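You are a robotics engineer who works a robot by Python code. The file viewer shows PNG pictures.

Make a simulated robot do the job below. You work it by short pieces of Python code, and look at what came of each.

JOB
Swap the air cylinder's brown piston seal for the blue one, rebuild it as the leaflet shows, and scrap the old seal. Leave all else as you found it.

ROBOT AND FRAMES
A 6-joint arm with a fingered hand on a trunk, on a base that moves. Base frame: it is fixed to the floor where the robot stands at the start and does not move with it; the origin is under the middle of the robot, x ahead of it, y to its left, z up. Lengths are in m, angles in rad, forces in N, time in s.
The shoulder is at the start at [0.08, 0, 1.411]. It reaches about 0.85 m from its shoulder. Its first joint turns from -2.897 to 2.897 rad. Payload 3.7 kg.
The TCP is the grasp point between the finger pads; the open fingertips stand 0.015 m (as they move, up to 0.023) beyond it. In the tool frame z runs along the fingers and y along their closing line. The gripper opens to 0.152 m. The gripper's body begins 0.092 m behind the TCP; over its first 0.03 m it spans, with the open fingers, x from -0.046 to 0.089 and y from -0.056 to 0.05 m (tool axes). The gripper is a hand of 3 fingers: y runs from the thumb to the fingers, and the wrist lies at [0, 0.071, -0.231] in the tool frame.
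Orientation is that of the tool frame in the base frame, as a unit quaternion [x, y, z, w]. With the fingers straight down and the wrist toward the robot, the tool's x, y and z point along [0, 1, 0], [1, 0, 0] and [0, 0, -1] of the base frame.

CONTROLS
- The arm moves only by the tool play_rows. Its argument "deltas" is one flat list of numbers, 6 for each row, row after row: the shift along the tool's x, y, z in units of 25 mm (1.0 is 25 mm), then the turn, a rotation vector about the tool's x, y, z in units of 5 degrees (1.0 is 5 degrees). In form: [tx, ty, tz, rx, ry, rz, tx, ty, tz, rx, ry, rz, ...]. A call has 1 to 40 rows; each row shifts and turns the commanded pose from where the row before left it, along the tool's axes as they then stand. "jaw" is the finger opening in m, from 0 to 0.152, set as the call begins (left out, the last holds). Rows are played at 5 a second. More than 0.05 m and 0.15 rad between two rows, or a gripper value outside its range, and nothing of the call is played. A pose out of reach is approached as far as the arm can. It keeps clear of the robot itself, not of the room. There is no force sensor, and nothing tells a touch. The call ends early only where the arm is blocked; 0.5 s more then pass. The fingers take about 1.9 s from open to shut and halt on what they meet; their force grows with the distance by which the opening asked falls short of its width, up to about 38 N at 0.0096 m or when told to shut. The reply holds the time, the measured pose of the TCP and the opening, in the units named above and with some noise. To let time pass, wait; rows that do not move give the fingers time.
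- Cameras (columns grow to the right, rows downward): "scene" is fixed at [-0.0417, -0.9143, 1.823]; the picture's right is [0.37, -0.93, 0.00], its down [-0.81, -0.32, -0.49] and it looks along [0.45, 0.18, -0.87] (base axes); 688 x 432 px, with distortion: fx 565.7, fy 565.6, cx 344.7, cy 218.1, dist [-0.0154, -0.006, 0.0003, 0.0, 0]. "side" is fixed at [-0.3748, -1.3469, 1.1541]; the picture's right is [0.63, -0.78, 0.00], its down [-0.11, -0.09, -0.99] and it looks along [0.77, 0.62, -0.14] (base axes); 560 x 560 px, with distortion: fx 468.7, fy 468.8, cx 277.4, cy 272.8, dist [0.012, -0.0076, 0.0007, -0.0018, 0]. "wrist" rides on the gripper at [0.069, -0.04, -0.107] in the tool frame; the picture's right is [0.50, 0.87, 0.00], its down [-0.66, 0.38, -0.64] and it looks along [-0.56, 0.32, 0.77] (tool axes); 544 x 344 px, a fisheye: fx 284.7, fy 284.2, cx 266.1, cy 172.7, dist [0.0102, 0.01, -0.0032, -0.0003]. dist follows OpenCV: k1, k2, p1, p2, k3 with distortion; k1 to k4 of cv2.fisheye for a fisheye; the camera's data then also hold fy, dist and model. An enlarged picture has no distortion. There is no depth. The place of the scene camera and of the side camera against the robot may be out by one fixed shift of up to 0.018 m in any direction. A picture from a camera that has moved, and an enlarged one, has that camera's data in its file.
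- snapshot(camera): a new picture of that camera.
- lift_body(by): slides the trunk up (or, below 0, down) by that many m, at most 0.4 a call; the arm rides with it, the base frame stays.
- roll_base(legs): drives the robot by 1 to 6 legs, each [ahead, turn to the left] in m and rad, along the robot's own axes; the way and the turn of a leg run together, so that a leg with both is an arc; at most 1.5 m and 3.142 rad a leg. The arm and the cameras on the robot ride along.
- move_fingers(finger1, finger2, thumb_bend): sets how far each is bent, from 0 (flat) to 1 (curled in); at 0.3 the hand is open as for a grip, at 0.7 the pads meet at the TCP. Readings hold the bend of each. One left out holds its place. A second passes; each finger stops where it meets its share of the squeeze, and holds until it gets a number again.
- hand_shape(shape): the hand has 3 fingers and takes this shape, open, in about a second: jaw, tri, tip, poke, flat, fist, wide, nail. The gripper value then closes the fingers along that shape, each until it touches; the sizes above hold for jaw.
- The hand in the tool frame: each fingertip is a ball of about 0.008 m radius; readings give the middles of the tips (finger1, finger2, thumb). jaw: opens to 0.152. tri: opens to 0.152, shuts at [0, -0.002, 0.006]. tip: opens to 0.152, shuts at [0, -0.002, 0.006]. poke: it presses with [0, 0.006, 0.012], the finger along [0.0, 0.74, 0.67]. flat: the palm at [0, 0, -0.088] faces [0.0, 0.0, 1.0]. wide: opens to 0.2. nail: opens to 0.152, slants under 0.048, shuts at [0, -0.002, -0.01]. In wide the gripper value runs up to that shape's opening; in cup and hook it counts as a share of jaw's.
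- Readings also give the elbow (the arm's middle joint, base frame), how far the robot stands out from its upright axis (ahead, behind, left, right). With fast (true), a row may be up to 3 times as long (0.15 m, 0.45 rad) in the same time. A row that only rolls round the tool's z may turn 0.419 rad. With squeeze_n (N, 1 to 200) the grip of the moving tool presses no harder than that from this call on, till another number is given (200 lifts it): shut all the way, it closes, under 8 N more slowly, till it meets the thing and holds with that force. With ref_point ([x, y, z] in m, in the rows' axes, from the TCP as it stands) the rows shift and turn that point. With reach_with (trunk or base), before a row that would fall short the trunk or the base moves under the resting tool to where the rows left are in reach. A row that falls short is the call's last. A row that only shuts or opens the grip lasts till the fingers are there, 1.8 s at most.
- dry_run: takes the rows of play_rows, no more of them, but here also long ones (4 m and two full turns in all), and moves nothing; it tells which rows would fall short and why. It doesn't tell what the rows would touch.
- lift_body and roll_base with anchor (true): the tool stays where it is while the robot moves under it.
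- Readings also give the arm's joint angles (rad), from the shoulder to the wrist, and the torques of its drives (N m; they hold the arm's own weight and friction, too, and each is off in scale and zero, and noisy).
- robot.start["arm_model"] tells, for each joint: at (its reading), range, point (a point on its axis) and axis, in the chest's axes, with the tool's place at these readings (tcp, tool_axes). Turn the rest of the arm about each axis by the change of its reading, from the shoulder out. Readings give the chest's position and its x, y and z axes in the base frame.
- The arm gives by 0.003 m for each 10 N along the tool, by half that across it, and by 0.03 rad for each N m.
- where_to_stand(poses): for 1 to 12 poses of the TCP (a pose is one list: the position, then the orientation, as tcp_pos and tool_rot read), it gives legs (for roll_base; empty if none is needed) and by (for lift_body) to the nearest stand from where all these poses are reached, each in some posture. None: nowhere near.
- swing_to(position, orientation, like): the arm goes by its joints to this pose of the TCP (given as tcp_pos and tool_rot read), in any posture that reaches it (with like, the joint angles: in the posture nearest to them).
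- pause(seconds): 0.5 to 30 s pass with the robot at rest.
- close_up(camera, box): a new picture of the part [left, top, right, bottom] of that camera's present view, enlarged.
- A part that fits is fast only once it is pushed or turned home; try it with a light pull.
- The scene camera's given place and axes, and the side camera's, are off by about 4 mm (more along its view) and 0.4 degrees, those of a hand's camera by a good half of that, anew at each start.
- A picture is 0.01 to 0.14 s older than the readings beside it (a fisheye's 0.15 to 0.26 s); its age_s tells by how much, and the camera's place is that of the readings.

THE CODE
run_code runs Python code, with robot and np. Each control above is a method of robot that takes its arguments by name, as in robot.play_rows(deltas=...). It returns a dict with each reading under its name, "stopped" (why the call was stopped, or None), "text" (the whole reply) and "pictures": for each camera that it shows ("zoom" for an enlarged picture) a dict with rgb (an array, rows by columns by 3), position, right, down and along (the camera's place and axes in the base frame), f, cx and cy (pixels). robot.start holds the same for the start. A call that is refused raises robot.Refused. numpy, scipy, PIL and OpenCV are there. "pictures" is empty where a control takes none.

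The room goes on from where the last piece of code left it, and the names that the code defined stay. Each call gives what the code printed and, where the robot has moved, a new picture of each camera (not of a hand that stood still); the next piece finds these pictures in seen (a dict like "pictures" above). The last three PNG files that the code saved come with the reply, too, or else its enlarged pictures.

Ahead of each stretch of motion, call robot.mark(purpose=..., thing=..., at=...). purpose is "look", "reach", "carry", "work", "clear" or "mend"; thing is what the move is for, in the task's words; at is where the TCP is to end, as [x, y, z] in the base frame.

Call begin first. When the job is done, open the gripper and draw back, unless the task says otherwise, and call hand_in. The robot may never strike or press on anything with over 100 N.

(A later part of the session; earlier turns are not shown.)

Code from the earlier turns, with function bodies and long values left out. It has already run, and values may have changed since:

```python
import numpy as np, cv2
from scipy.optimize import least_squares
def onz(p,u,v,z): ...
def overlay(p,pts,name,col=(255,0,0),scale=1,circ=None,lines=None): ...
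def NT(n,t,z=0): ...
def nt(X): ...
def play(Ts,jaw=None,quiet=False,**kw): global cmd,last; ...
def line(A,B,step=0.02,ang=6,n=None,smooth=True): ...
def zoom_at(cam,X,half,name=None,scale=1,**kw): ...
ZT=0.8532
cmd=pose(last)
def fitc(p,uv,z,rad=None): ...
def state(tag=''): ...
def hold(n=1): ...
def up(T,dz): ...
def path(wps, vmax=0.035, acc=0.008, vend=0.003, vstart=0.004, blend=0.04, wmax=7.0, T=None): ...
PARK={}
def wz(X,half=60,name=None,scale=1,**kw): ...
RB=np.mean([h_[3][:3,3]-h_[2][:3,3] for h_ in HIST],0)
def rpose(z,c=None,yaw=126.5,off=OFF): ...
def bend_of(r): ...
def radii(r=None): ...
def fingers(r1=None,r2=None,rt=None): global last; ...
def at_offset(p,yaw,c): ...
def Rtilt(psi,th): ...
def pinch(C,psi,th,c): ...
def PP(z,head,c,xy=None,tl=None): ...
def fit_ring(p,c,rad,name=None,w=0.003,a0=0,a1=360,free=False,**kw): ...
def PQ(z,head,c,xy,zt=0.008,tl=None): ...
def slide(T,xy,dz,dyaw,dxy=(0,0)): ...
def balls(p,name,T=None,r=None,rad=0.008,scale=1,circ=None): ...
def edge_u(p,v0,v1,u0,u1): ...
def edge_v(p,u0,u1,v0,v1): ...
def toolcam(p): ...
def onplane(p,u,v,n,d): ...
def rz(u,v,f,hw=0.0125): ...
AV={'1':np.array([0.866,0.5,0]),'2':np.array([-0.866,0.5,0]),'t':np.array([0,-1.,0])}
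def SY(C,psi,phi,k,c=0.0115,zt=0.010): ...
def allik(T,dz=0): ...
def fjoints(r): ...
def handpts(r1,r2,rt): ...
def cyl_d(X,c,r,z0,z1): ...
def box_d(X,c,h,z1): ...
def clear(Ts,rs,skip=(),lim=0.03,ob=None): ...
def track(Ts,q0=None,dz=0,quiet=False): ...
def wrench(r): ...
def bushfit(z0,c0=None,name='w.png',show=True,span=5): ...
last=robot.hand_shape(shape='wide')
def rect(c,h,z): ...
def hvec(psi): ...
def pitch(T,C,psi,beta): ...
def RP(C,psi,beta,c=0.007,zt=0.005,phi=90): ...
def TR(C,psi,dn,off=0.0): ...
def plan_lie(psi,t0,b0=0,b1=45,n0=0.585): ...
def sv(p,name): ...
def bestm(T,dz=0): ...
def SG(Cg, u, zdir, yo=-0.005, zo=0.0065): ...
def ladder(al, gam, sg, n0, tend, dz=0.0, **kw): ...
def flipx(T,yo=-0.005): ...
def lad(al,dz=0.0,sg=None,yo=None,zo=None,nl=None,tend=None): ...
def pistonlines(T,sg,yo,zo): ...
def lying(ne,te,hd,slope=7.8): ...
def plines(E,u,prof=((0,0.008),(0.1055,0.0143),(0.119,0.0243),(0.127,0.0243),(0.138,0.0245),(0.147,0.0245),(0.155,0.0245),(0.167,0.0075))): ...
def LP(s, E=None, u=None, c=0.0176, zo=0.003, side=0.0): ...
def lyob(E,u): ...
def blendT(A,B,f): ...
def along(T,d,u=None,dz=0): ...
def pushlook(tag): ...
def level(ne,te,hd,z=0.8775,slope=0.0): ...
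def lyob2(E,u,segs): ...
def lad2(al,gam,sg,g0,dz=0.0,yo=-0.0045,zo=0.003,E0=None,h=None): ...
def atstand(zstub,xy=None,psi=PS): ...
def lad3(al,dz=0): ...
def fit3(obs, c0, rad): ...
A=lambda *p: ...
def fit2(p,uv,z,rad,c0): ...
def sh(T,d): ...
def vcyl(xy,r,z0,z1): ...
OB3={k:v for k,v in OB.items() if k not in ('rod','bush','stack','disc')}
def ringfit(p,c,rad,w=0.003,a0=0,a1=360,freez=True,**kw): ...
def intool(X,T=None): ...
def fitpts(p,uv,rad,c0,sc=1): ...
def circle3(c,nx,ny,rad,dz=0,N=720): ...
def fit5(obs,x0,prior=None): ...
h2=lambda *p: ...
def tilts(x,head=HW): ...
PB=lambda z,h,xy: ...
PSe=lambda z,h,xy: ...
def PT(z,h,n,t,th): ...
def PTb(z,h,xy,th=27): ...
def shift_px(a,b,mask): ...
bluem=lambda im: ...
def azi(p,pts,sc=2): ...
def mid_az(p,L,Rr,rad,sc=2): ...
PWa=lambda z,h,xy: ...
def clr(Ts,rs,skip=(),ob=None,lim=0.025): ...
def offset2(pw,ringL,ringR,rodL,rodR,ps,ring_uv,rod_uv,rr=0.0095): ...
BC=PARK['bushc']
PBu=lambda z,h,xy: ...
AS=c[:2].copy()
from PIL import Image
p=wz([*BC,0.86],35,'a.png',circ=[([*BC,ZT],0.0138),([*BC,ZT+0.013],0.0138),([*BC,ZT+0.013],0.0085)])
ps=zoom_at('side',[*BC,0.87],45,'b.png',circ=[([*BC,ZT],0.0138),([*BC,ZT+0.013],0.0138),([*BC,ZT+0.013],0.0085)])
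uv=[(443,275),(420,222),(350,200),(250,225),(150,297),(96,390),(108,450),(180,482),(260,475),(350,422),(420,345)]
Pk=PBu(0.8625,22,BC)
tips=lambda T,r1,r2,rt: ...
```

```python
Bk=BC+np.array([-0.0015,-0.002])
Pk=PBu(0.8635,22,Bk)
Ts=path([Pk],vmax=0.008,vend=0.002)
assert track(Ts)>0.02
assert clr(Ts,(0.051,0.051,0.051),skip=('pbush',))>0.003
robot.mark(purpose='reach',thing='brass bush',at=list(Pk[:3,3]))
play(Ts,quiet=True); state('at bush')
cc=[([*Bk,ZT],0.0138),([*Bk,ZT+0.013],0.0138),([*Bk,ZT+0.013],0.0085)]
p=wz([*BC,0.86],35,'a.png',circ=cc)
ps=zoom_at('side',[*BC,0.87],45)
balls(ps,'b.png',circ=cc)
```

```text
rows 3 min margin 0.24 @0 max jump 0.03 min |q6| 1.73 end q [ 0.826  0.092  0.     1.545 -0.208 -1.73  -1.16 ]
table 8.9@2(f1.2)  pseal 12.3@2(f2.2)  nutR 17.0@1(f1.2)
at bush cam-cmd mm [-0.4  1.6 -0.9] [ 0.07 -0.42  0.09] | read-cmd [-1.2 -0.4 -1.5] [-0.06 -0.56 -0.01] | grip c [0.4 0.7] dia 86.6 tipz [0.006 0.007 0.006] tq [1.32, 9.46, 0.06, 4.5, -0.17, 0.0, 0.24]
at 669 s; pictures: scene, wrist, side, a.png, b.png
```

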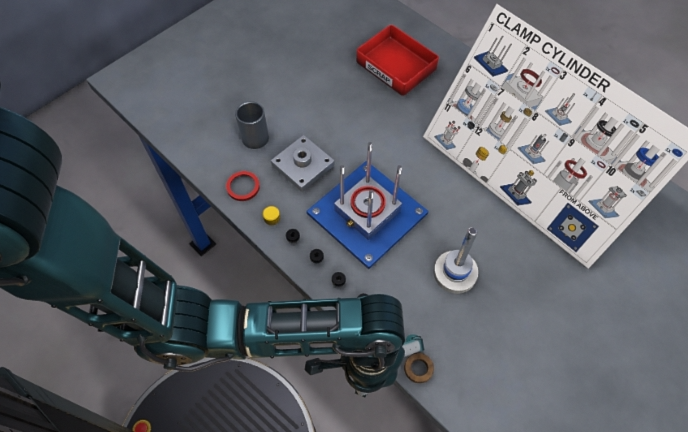

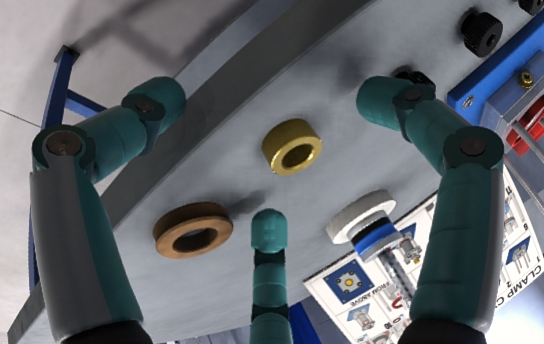

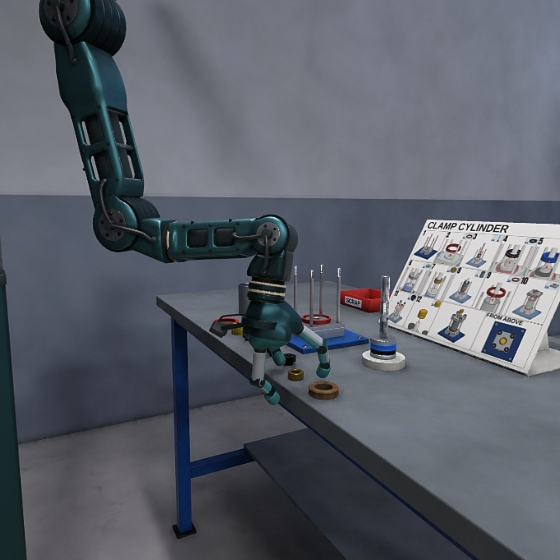

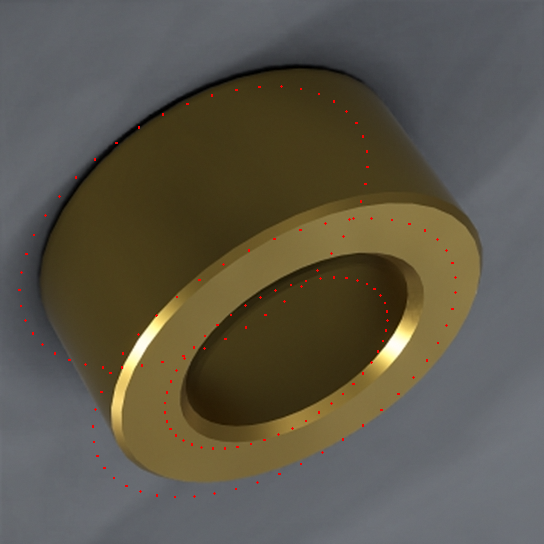

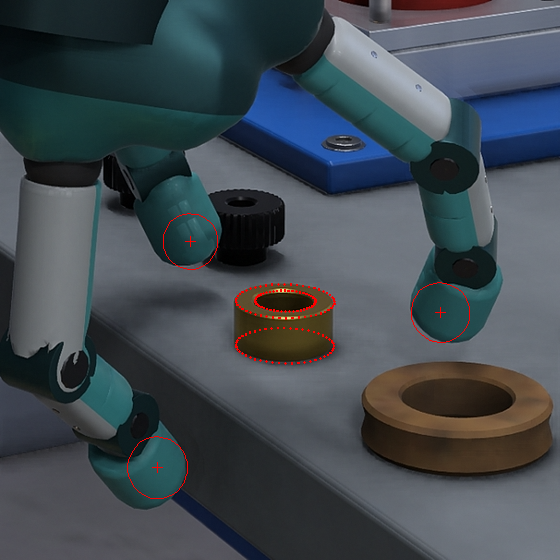

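```python
robot.mark(purpose='reach',thing='brass bush',at=list(cmd[:3,3]))
fingers(r1=0.020,r2=0.020)
play(hold(2),quiet=True); print(radii(),last['fingertips'])
p=wz([*BC,0.86],45,'a.png',circ=cc)
ps=zoom_at('side',[*BC,0.87],30)
balls(ps,'b.png',circ=cc)
```

```text
t 670.7 bend [0.62, 0.62, 0.47] radii [0.022 0.023 0.051] z [0.006 0.007 0.006] None
[0.021 0.022 0.051] [[0.0186, 0.0104, 0.006], [-0.0197, 0.0107, 0.0067], [-0.0008, -0.0506, 0.0065]]
at 671 s; pictures: scene, wrist, side, a.png, b.png
```

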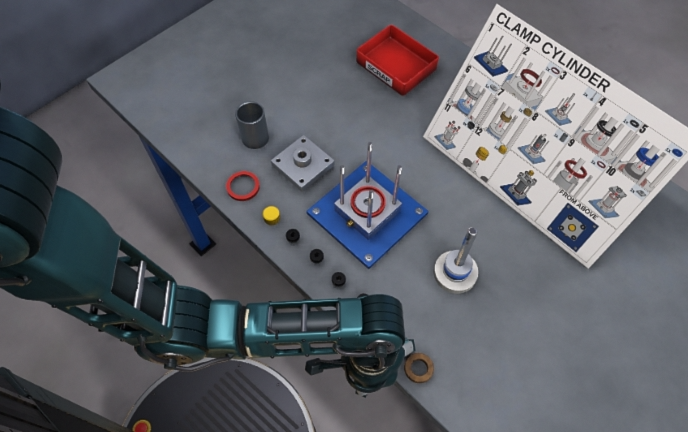

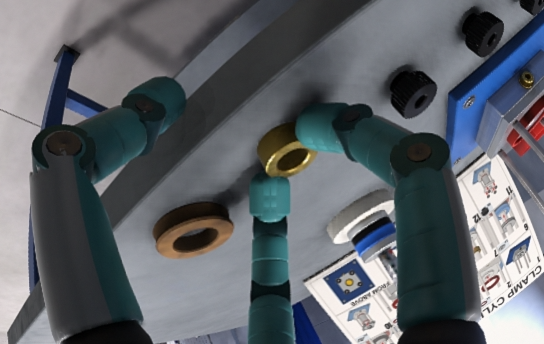

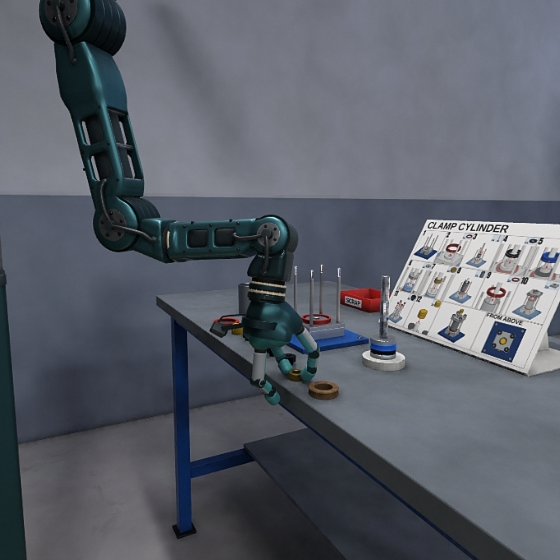

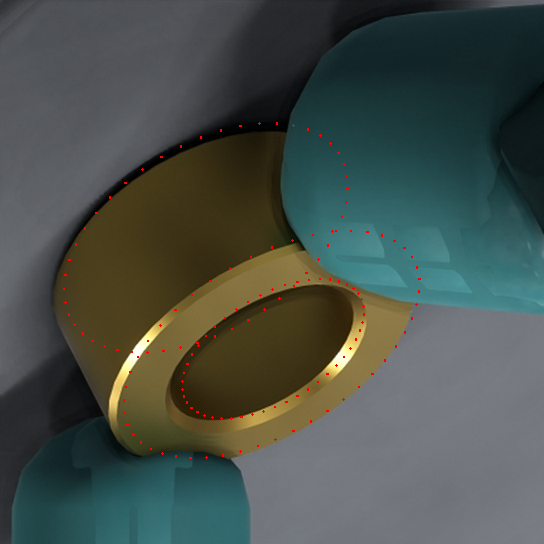

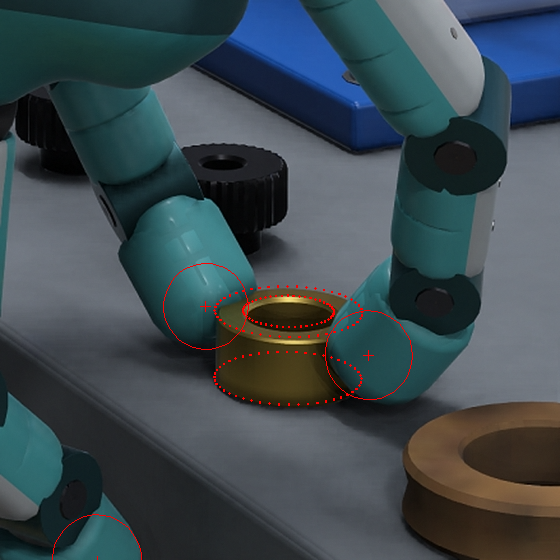

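```python
U1=PBu(0.93,30,Bk)
Ts=path([(up(cmd,0.008),0.004),U1],vmax=0.02,vend=0.008,blend=0.004)
assert track(Ts)>0.02
clr(Ts,(0.022,0.022,0.051),skip=('pbush',))
robot.mark(purpose='carry',thing='brass bush',at=list(U1[:3,3]))
play(Ts,quiet=True); print(radii(),last['fingertips'])
Xb=np.array([*Bk,0.93-0.0103])
cc=[(Xb,0.0138),(Xb+[0,0,0.013],0.0138),(Xb+[0,0,0.013],0.0085)]
p=wz(Xb+[0,0,0.0065],45,'a.png',circ=cc)
ps=zoom_at('side',Xb,30)
balls(ps,'b.png',circ=cc)
```

```text
rows 7 min margin 0.07 @6 max jump 0.06 min |q6| 1.74 end q [ 0.834  0.123  0.     1.758 -0.233 -1.938 -1.362]
table 3.5@0(f1.2)  pseal 19.9@0(f2.2)
[0.021 0.023 0.051] [[0.0186, 0.0104, 0.006], [-0.0198, 0.0114, 0.0061], [-0.0008, -0.0506, 0.0065]]
at 673 s; pictures: scene, wrist, side, a.png, b.png
```

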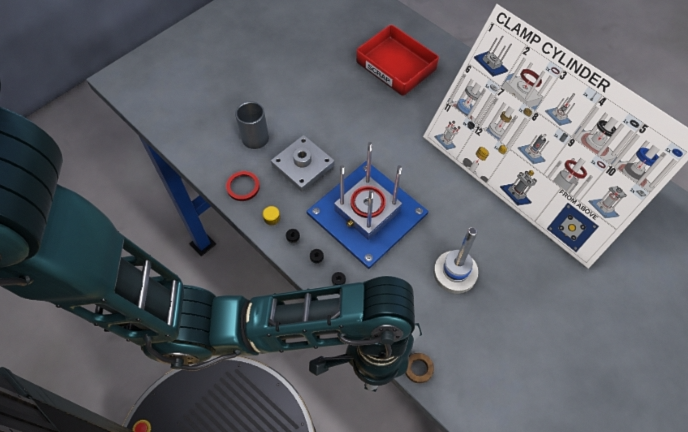

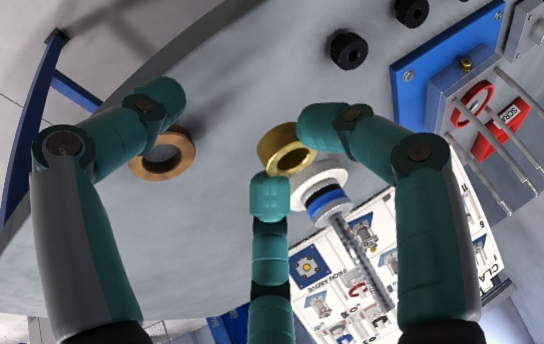

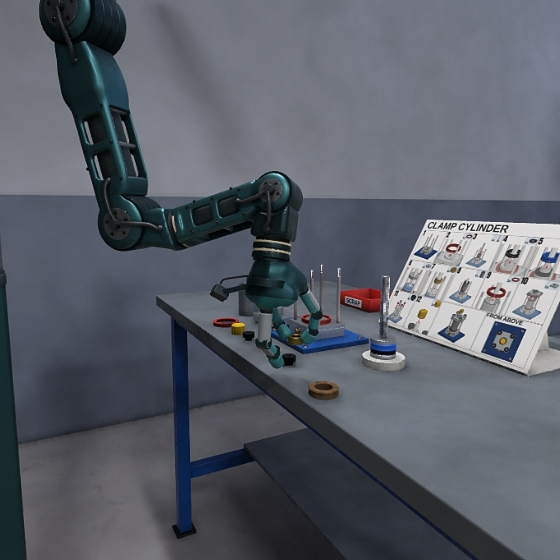

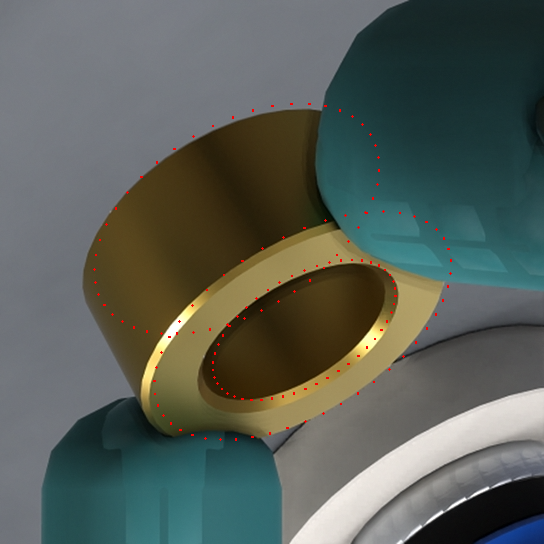

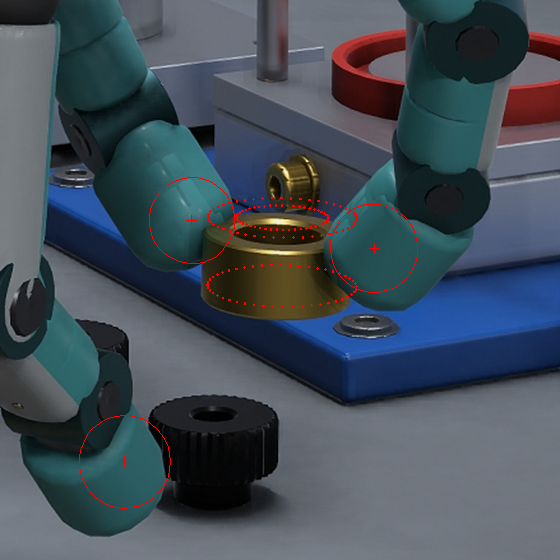

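```python
Aim=AS+np.array([0.0003,-0.0035])
TopB=PBu(1.041,66,Aim)
wps=[PBu(0.99,58,NT(0.665,-0.76,0)[:2]),PBu(1.046,66,NT(0.72,-0.735,0)[:2]),(up(TopB,0.004),0.02),(TopB,0.004)]
Ts=path(wps,vmax=0.03,vstart=0.006,blend=[0.04,0.03,0.003])
print(track(Ts)); print(clr(Ts,(0.022,0.022,0.051),skip=('pbush','bush')))
# bush vs rod clearance
for T in Ts[-10:]:
    X=(T@np.r_[0,0.012,0.0065,1])[:3]; print(np.round(X,4), round(np.linalg.norm(X[:2]-AS),4), round(X[2]-0.0103-1.0235,4))
```

```text
rows 13 min margin 0.07 @0 max jump 0.11 min |q6| 1.81 end q [ 0.599  0.8    0.     1.041 -0.232 -1.81  -1.736]
0.06917208012438558
rod 8.3@12(f1.2)
0.008263364254959306
[ 0.29  -0.936  0.971] 0.1354 -0.0626
[ 0.305 -0.952  0.987] 0.1185 -0.0467
[ 0.323 -0.96   1.005] 0.1002 -0.029
[ 0.344 -0.962  1.024] 0.0793 -0.0094
[ 0.364 -0.962  1.039] 0.0593 0.0051
[ 0.382 -0.963  1.044] 0.0417 0.0107
[ 0.401 -0.965  1.045] 0.0226 0.0116
[ 0.416 -0.966  1.045] 0.0077 0.0113
[ 0.423 -0.967  1.044] 0.0035 0.0106
[ 0.423 -0.967  1.041] 0.0035 0.0072
at 673 s; pictures: none, as the robot has not moved
```

```python
robot.mark(purpose='carry',thing='brass bush',at=list(TopB[:3,3]))
play(Ts,quiet=True); state('top'); print(radii())
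Xb=np.array([*Aim,1.041-0.0103])
pw=wz(Xb+[0,0,0.0],55,'a.png')
ps=zoom_at('scene',Xb,22,'b.png')
pd=zoom_at('side',Xb,22,'c.png')
```

```text
top cam-cmd mm [-0.4  1.7  0.1] [ 0.31 -0.51 -0.31] | read-cmd [-1.   0.6 -0.4] [ 0.47 -0.53 -0.25] | grip c [ -1.3 -16.8] dia 51.5 tipz [0.006 0.006 0.006] tq [1.24, 19.7, -0.34, 4.73, -0.12, -0.03, 0.15]
[0.021 0.023 0.051]
at 676 s; pictures: scene, wrist, side, a.png, b.png, c.png
```

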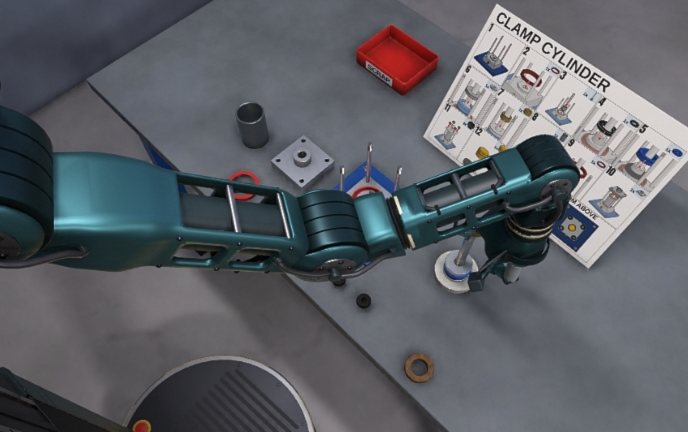

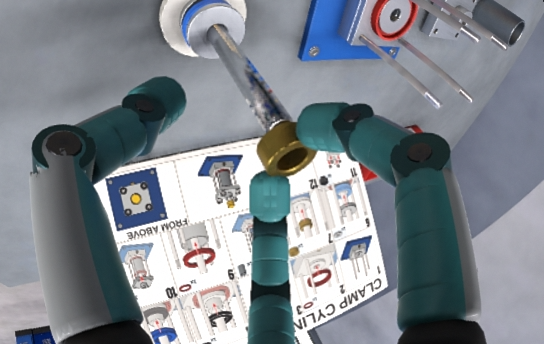

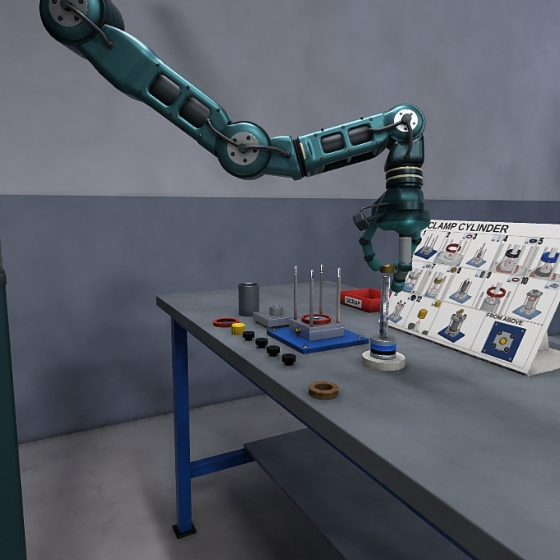

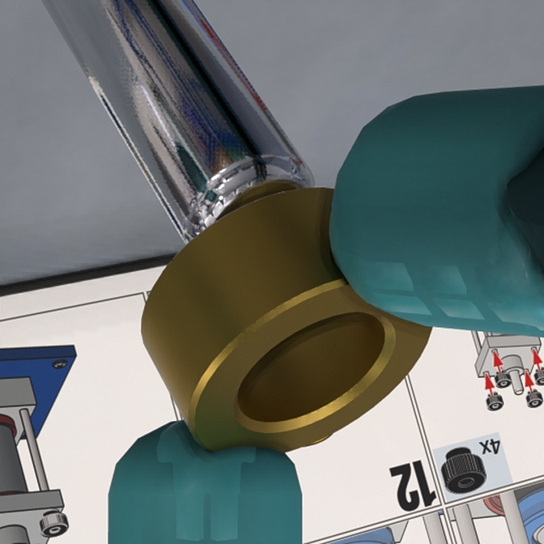

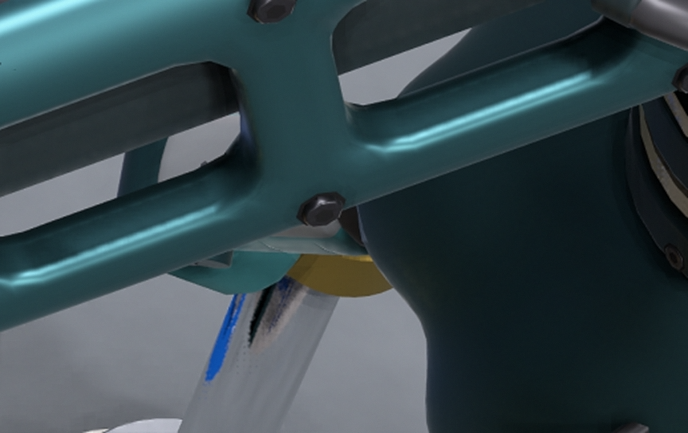

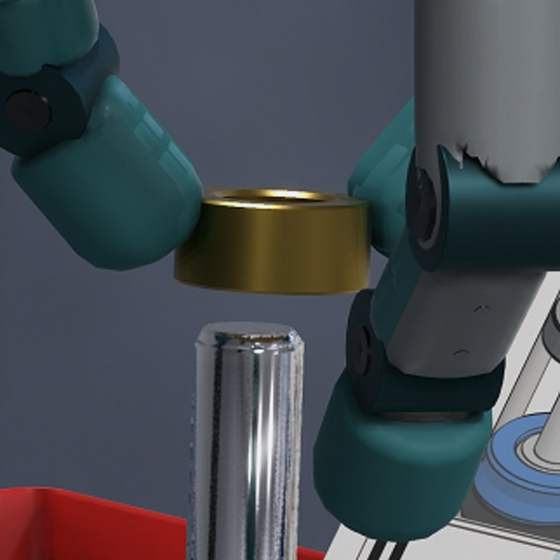

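```python
s2=lambda L:[((u+0.5)*2-0.5,(v+0.5)*2-0.5) for u,v in L]
overlay(pw,None,'a.png',scale=2)
ringL=s2([(234,395),(235,410),(241,422),(236,385)]); ringR=s2([(391,335),(388,322),(380,313),(390,348)])
rodL=s2([(100,113),(140,175),(183,238)]); rodR=s2([(206,15),(260,100),(311,180)])
print(azi(pw,ringL)[0],azi(pw,ringR)[0],azi(pw,rodL)[0],azi(pw,rodR)[0])
d=offset2(pw,ringL,ringR,rodL,rodR,pd,(272,286),(249.5,345),rr=0.0095)
print(azi(pd,[(174,278),(371,280),(194,350),(303,350),(188,555),(298,555)],1)[0])
```

```text
[4.117 3.793 3.763 4.453] [12.328 12.558 12.477 11.939] [5.353 5.566 5.878] [13.699 13.505 13.348]
wrist az 9.5 left -2.85 (D rod 0.1099 ring 0.1239) | side az 25.8 left -2.92 | offset [ 1.1 -2.7] cond 7.0
[26.492 24.681 26.284 25.279 26.275 25.256]
at 676 s; pictures: a.png
```

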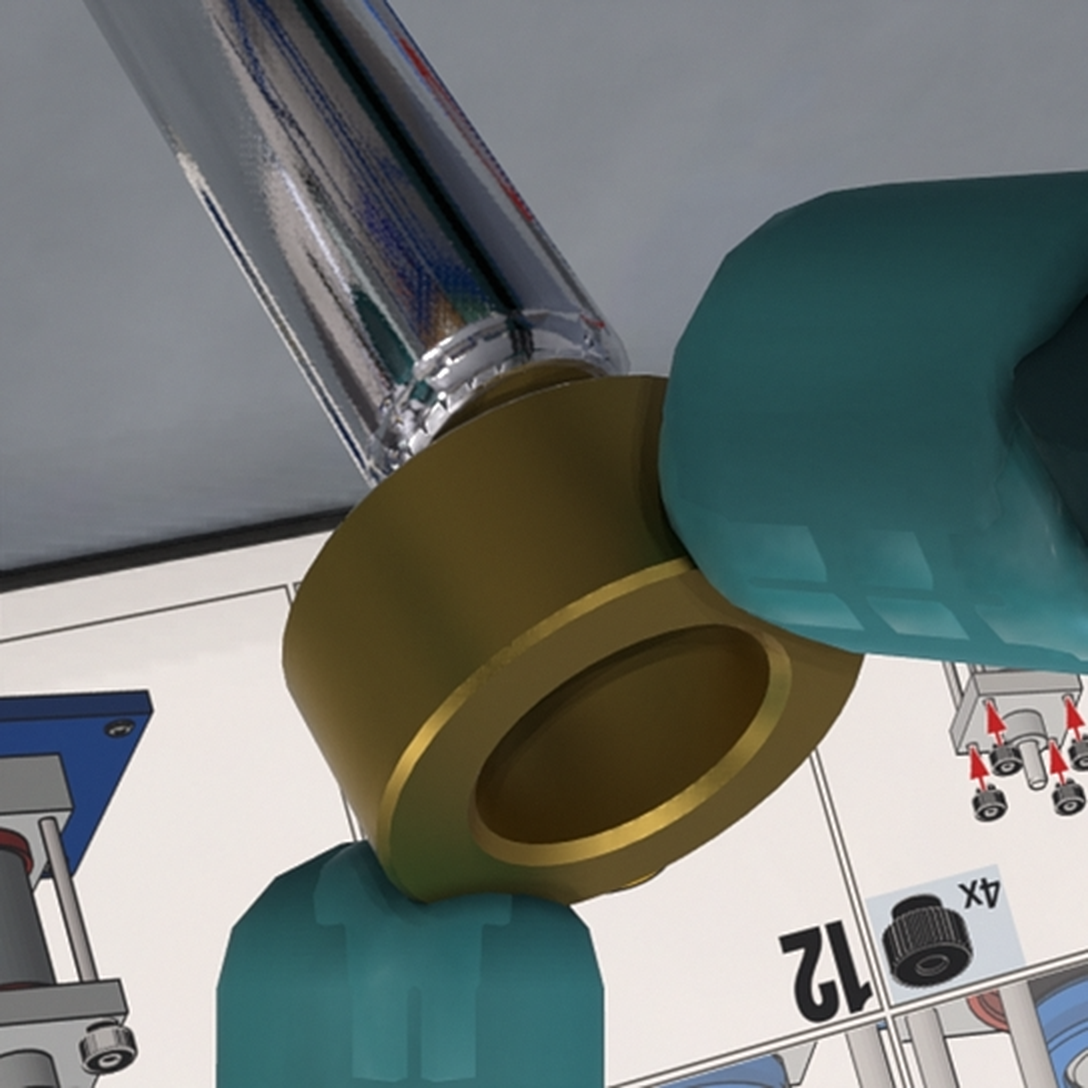

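```python
def fixz(p,uv,rad,z,sc=2):
    uv=(np.array(uv,float)+0.5)/sc-0.5
    X=np.array([onz(p,u,v,z)[:2] for u,v in uv])
    o=np.array(p['position'][:2]); m=X.mean(0); c0=m+(m-o)/np.linalg.norm(m-o)*rad*0.7
    s=least_squares(lambda x:np.linalg.norm(X-x,axis=1)-rad,c0,x_scale=0.001); return s.x,np.round(s.fun*1000,2)
bb=[(283,650),(297,585),(340,525),(400,468),(480,412),(560,383),(620,375),(660,378)]
print(fitpts(pw,bb,0.014,[*Aim,1.031],sc=2))
rt_=[(432,438),(470,398),(530,366),(560,362),(592,370)]
rc_=[(366,462),(385,408),(450,340),(520,313),(585,314),(622,345)]
for zb in (1.0300,1.0315):
    b,e=fixz(pw,bb,0.014,zb); print('bush',b,e)
    r1,e=fixz(pw,rt_,0.006,zb-0.0068); print('rod top',r1,e,(b-r1)*1000)
    r2,e=fixz(pw,rc_,0.008,zb-0.0088); print('rod ch',r2,e,(b-r2)*1000)
overlay(ps,None,'b.png',circ=[([*AS,1.0215],0.008),([*AS,0.99],0.008),([*Aim,1.0307],0.014,(0,255,0))])
overlay(pd,None,'c.png',circ=[([*AS,1.0215],0.008),([*AS,0.99],0.008),([*Aim,1.0307],0.014,(0,255,0))])
```

```text
(array([ 0.42 , -0.968,  1.034]), array([-0.04,  0.16, -0.1 , -0.19,  0.15,  0.09,  0.  , -0.09]))
bush [ 0.425 -0.968] [ 0.22  0.22 -0.18 -0.34  0.04  0.08  0.1   0.12]
rod top [ 0.423 -0.964] [ 0.06 -0.09  0.03  0.03 -0.01] [ 1.642 -3.344]
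rod ch [ 0.423 -0.965] [ 0.1  -0.06  0.08 -0.09  0.02  0.08] [ 1.926 -3.06 ]
bush [ 0.423 -0.968] [ 0.12  0.19 -0.15 -0.28  0.08  0.08  0.06  0.03]
rod top [ 0.421 -0.965] [ 0.04 -0.08  0.04  0.04 -0.04] [ 1.64  -3.236]
rod ch [ 0.421 -0.965] [ 0.   -0.08  0.11 -0.06  0.   -0.02] [ 1.834 -2.965]
at 676 s; pictures: b.png, c.png
```

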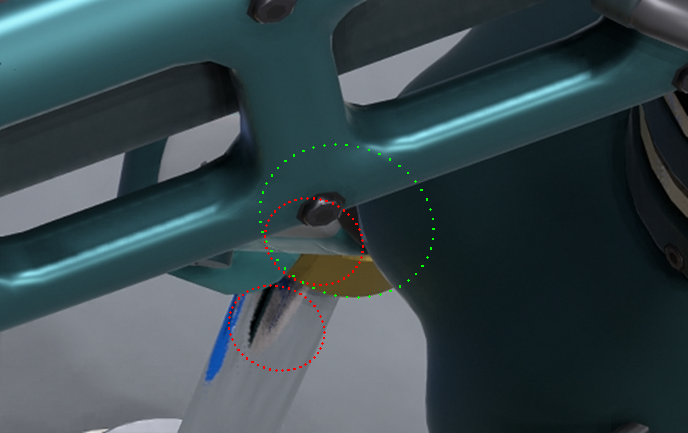

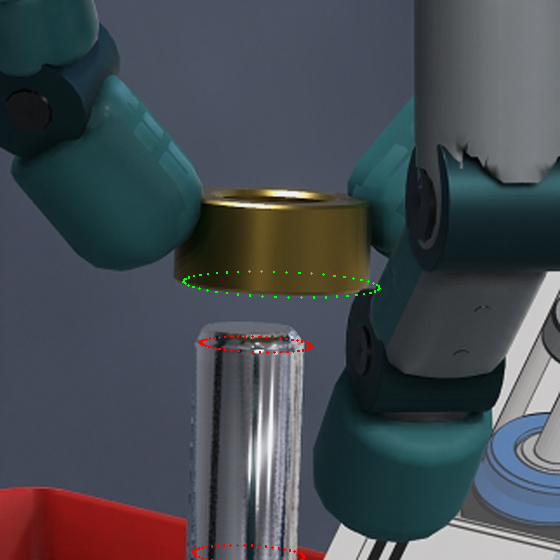

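```python
Aim=Aim+np.array([-0.0015,0.0030])
T1=PBu(1.037,66,Aim)
play(path([T1],vmax=0.003,vend=0.002),quiet=True); state('al')
Xb=np.array([*Aim,1.037-0.0103])
pw=wz(Xb+[0,0,0.0],55,'a.png',scale=2)
pd=zoom_at('side',Xb,22,'c.png')
```

```text
al cam-cmd mm [-1.3  2.  -0.3] [ 0.15 -0.17 -0.17] | read-cmd [ 0.3 -0.2  0.5] [ 0.18 -0.31 -0.11] | grip c [ -1.3 -16.8] dia 51.5 tipz [0.006 0.006 0.006] tq [0.6, 18.58, 0.21, 4.62, -0.07, -0.13, 0.15]
at 677 s; pictures: scene, wrist, side, a.png, c.png
```

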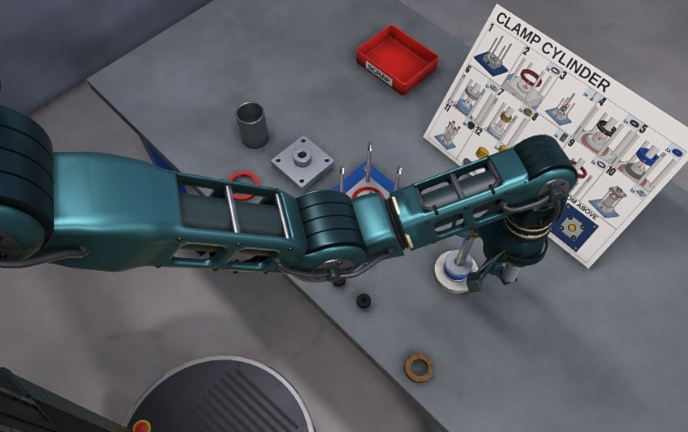

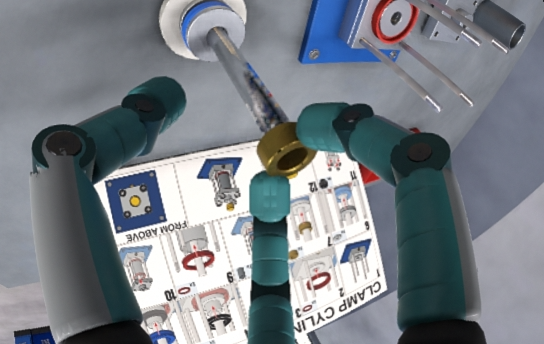

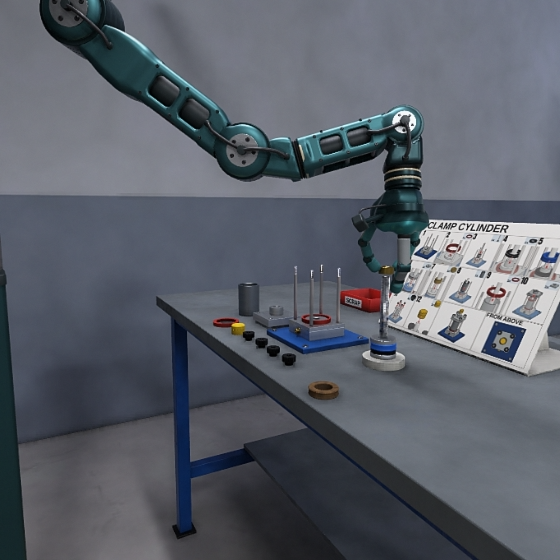

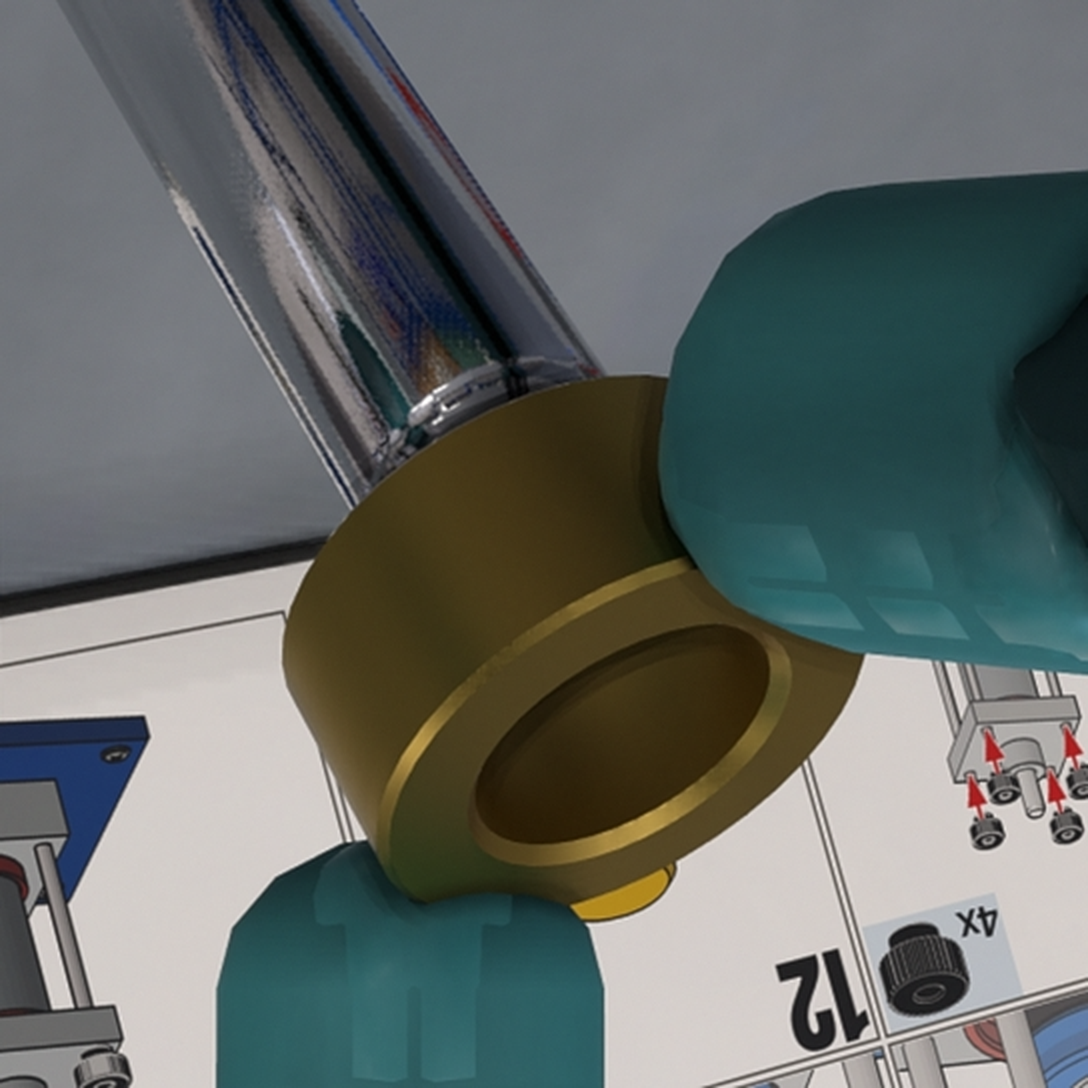

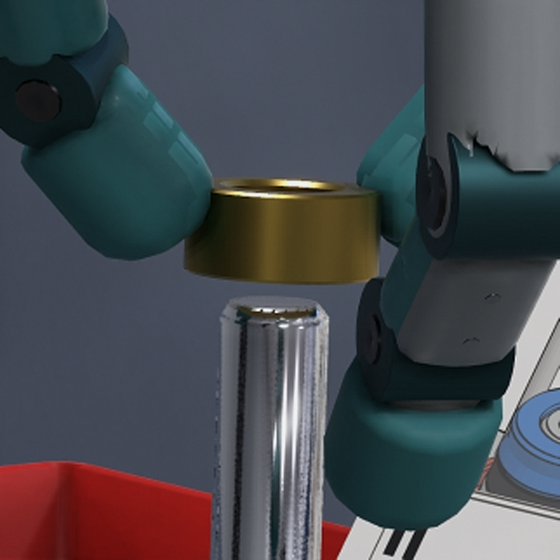

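```python
Aim=Aim+np.array([-0.0005,0.0008])
T1=PBu(1.021,66,Aim)
robot.mark(purpose='carry',thing='brass bush onto the rod',at=list(T1[:3,3]))
play(path([(PBu(1.034,66,Aim),0.002),(T1,0.003)],vmax=0.003,vend=0.003,blend=0.002),quiet=True); state('on')
Xb=np.array([*Aim,1.021-0.0103])
pw=wz(Xb+[0,0,0.0],55,'a.png')
pd=zoom_at('side',Xb,22,'c.png')
pe=zoom_at('side',[*AS,0.94],65,'b.png')
```

```text
on cam-cmd mm [-3.   0.8  0.4] [ 0.18 -0.17 -0.16] | read-cmd [-2.7 -0.4  0.8] [ 0.22 -0.21 -0.08] | grip c [ -1.3 -16.8] dia 51.5 tipz [0.006 0.006 0.006] tq [0.93, 18.65, -0.03, 4.73, -0.25, -0.09, 0.09]
at 678 s; pictures: scene, wrist, side, a.png, c.png, b.png
```

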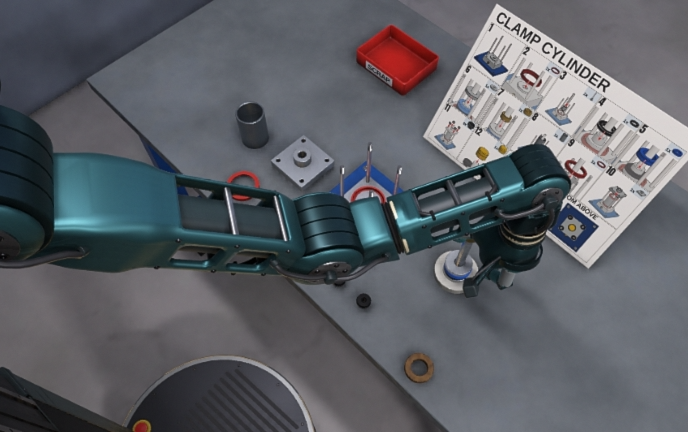

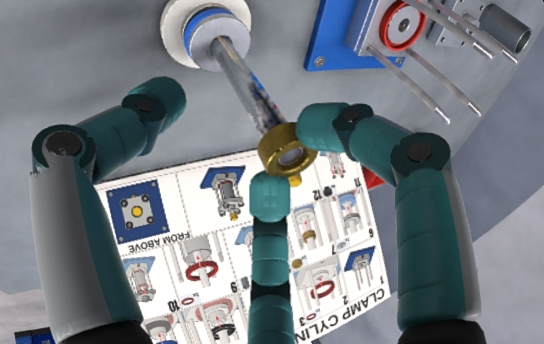

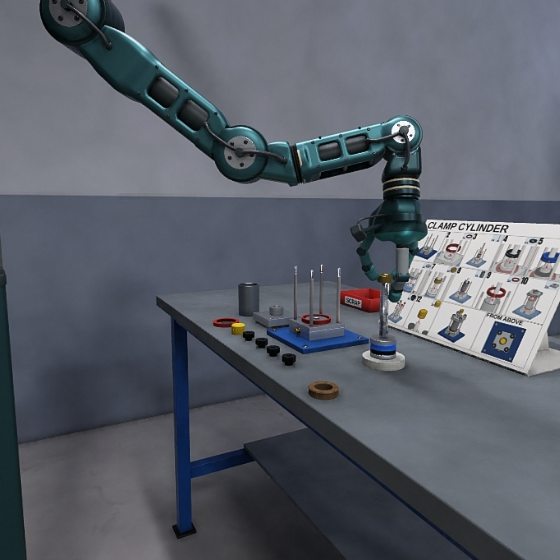

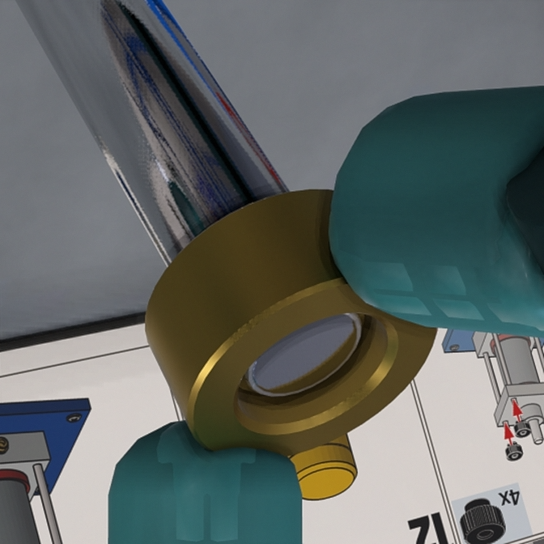

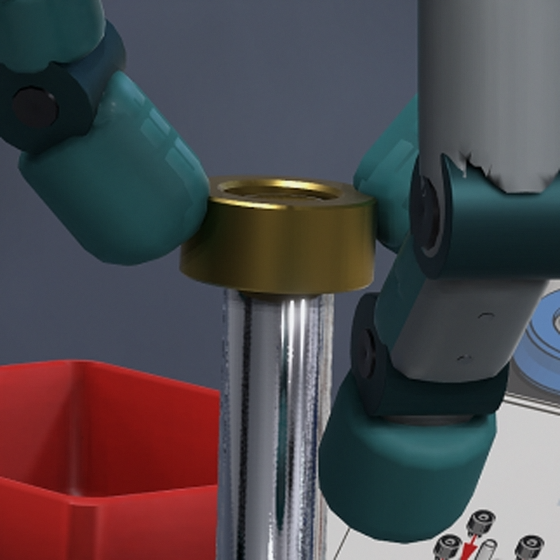

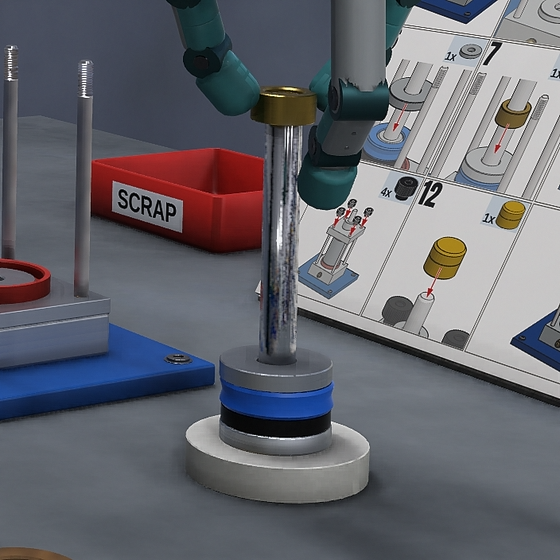

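```python
Aim=Aim+np.array([0.0012,0.0002])
T2=PBu(0.975,56,Aim); T3=PBu(0.922,43,Aim)
zs=[];Ts=[]
seq=path([PBu(1.012,65,Aim),(T2,0.010),(T3,0.010)],vmax=0.008,vend=0.003,blend=0.01,acc=0.003)
# keep the pinch centre on the rod axis in every row
for T in seq:
    X=(T@np.r_[0,0.012,0.0065,1])[:3]; U=T.copy()
    if X[2]<1.012: U[:2,3]+=Aim-X[:2]
    Ts.append(U)
print(track(Ts)); print(clr(Ts,(0.022,0.022,0.051),skip=('pbush','bush')))
print(track(Ts+[PBu(0.912,43,Aim)])); print(clr([PBu(0.912,43,Aim)],(0.022,0.022,0.051),skip=('pbush','bush')))
for h in (36,40,43,46,50,55): print(h,round(bestm(PBu(0.915,h,Aim))[0],3),end=' '); clr([PBu(0.915,h,Aim)],(0.022,0.022,0.051),skip=('pbush','bush'))
```

```text
rows 12 min margin 0.26 @0 max jump 0.05 min |q6| 1.55 end q [ 0.591  0.704  0.     0.778 -0.216 -1.551 -1.257]
0.25876131897293053
rod 1.2@1(f1.2)  washer 7.1@11(f1.2)  seal 15.2@11(f1.2)  disc 21.6@11(ft.2)  low 24.1@11(ft.2)
0.001188706752359204
rows 13 min margin 0.26 @0 max jump 0.07 min |q6| 1.50 end q [ 0.591  0.719  0.     0.71  -0.217 -1.499 -1.245]
0.25876131897293053
washer -2.9@0(f1.2)  rod 1.4@0(f1.2)  seal 5.2@0(f1.2)  disc 13.7@0(ft.2)  low 16.4@0(f1.2)  table 22.6@0(ft.2)
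-0.0029128144553738286
36 0.433 washer 0.1@0(f1.2)  rod 1.6@0(f1.2)  seal 8.2@0(f1.2)  disc 15.8@0(ft.2)  low 19.4@0(f1.2)
40 0.466 washer 0.1@0(f1.2)  rod 1.5@0(f1.2)  seal 8.2@0(f1.2)  disc 15.9@0(ft.2)  low 19.4@0(f1.2)
43 0.492 washer 0.1@0(f1.2)  rod 1.4@0(f1.2)  seal 8.2@0(f1.2)  disc 15.9@0(ft.2)  low 19.4@0(f1.2)
46 0.52 washer 0.1@0(f1.2)  rod 1.4@0(f1.2)  seal 8.2@0(f1.2)  disc 16.0@0(ft.2)  low 19.4@0(f1.2)
50 0.56 washer 0.1@0(f1.2)  rod 1.3@0(f1.2)  seal 8.2@0(f1.2)  disc 16.1@0(ft.2)  low 19.4@0(f1.2)
55 0.538 washer 0.1@0(f1.2)  rod 1.3@0(f1.2)  seal 8.2@0(f1.2)  disc 16.2@0(ft.2)  low 19.4@0(f1.2)
at 678 s; pictures: none, as the robot has not moved
```

```python
robot.mark(purpose='carry',thing='brass bush down the rod',at=list(T3[:3,3]))
play(Ts,quiet=True); state('down'); print(radii())
Xb=np.array([*Aim,0.922-0.0103])
pw=wz(Xb+[0,0,0.0],60,'a.png')
pd=zoom_at('side',Xb,22,'c.png')
pe=zoom_at('side',[*AS,0.94],65,'b.png')
```

```text
down cam-cmd mm [-1.8  0.7 -0.8] [ 0.31  0.03 -0.09] | read-cmd [ 1.  -0.1 -0.2] [ 0.39 -0.15 -0.07] | grip c [ -1.3 -16.8] dia 51.5 tipz [0.006 0.006 0.006] tq [1.47, 18.7, -0.2, 4.85, -0.09, 0.0, 0.15]
[0.021 0.023 0.051]
at 681 s; pictures: scene, wrist, side, a.png, c.png, b.png
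```

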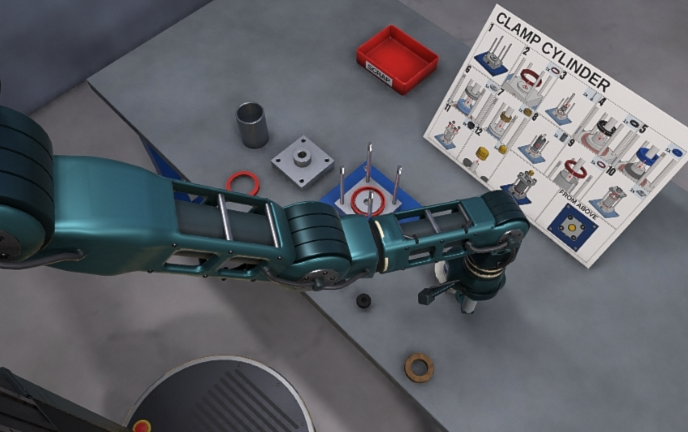

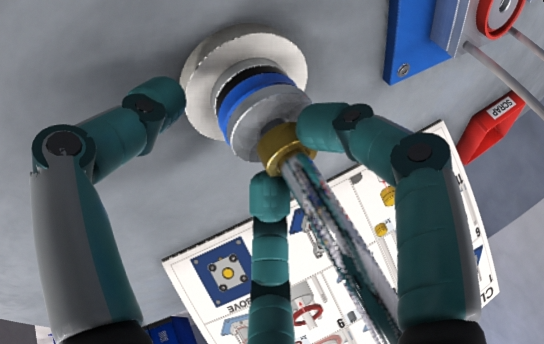

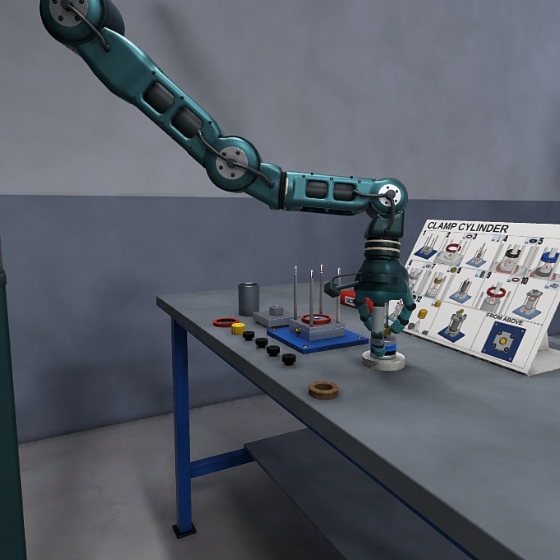

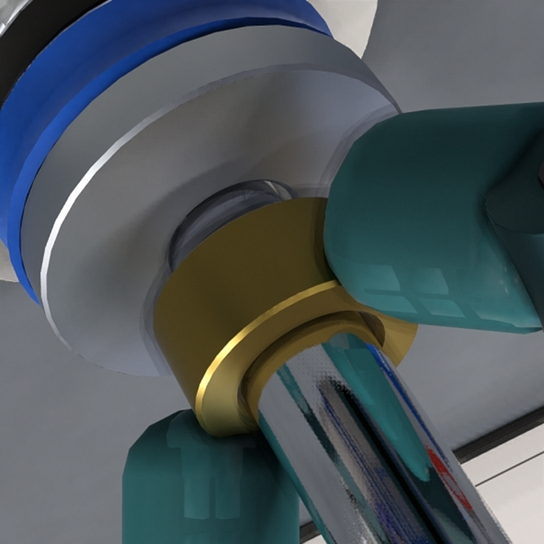

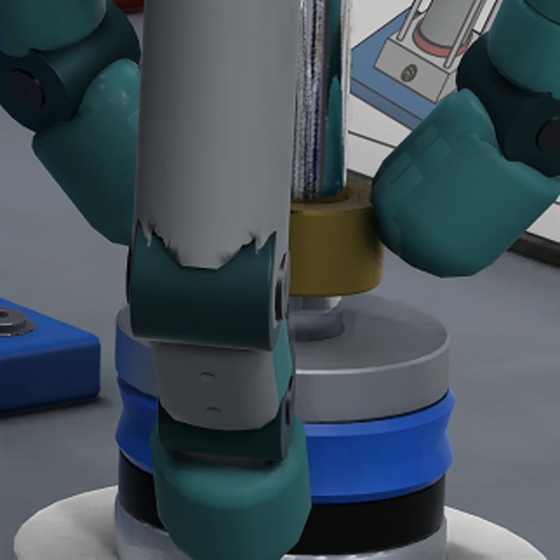

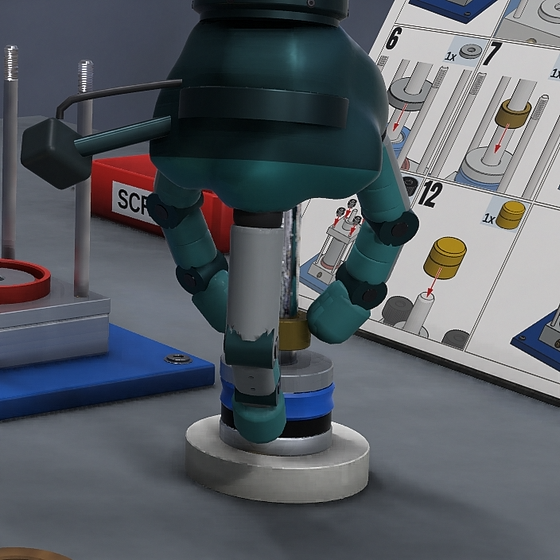

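```python
T4=PBu(0.9145,43,Aim)
robot.mark(purpose='work',thing='brass bush onto its seat',at=list(T4[:3,3]))
play(line(cmd,T4,n=4),quiet=True); state('seat'); print(radii())
Xb=np.array([*Aim,0.9117])
pw=wz(np.array([*Aim,0.9145-0.0103]),60,'a.png')
pd=zoom_at('side',Xb,22,'c.png')
```

```text
seat cam-cmd mm [-2.1  0.6  0.7] [ 0.35 -0.14 -0.06] | read-cmd [0.4 0.2 0.4] [ 0.14 -0.35 -0.31] | grip c [ -1.3 -16.8] dia 51.5 tipz [0.006 0.006 0.006] tq [1.46, 16.02, -0.07, 3.97, -0.28, -0.11, 0.09]
[0.021 0.023 0.051]
at 682 s; pictures: scene, wrist, side, a.png, c.png
```

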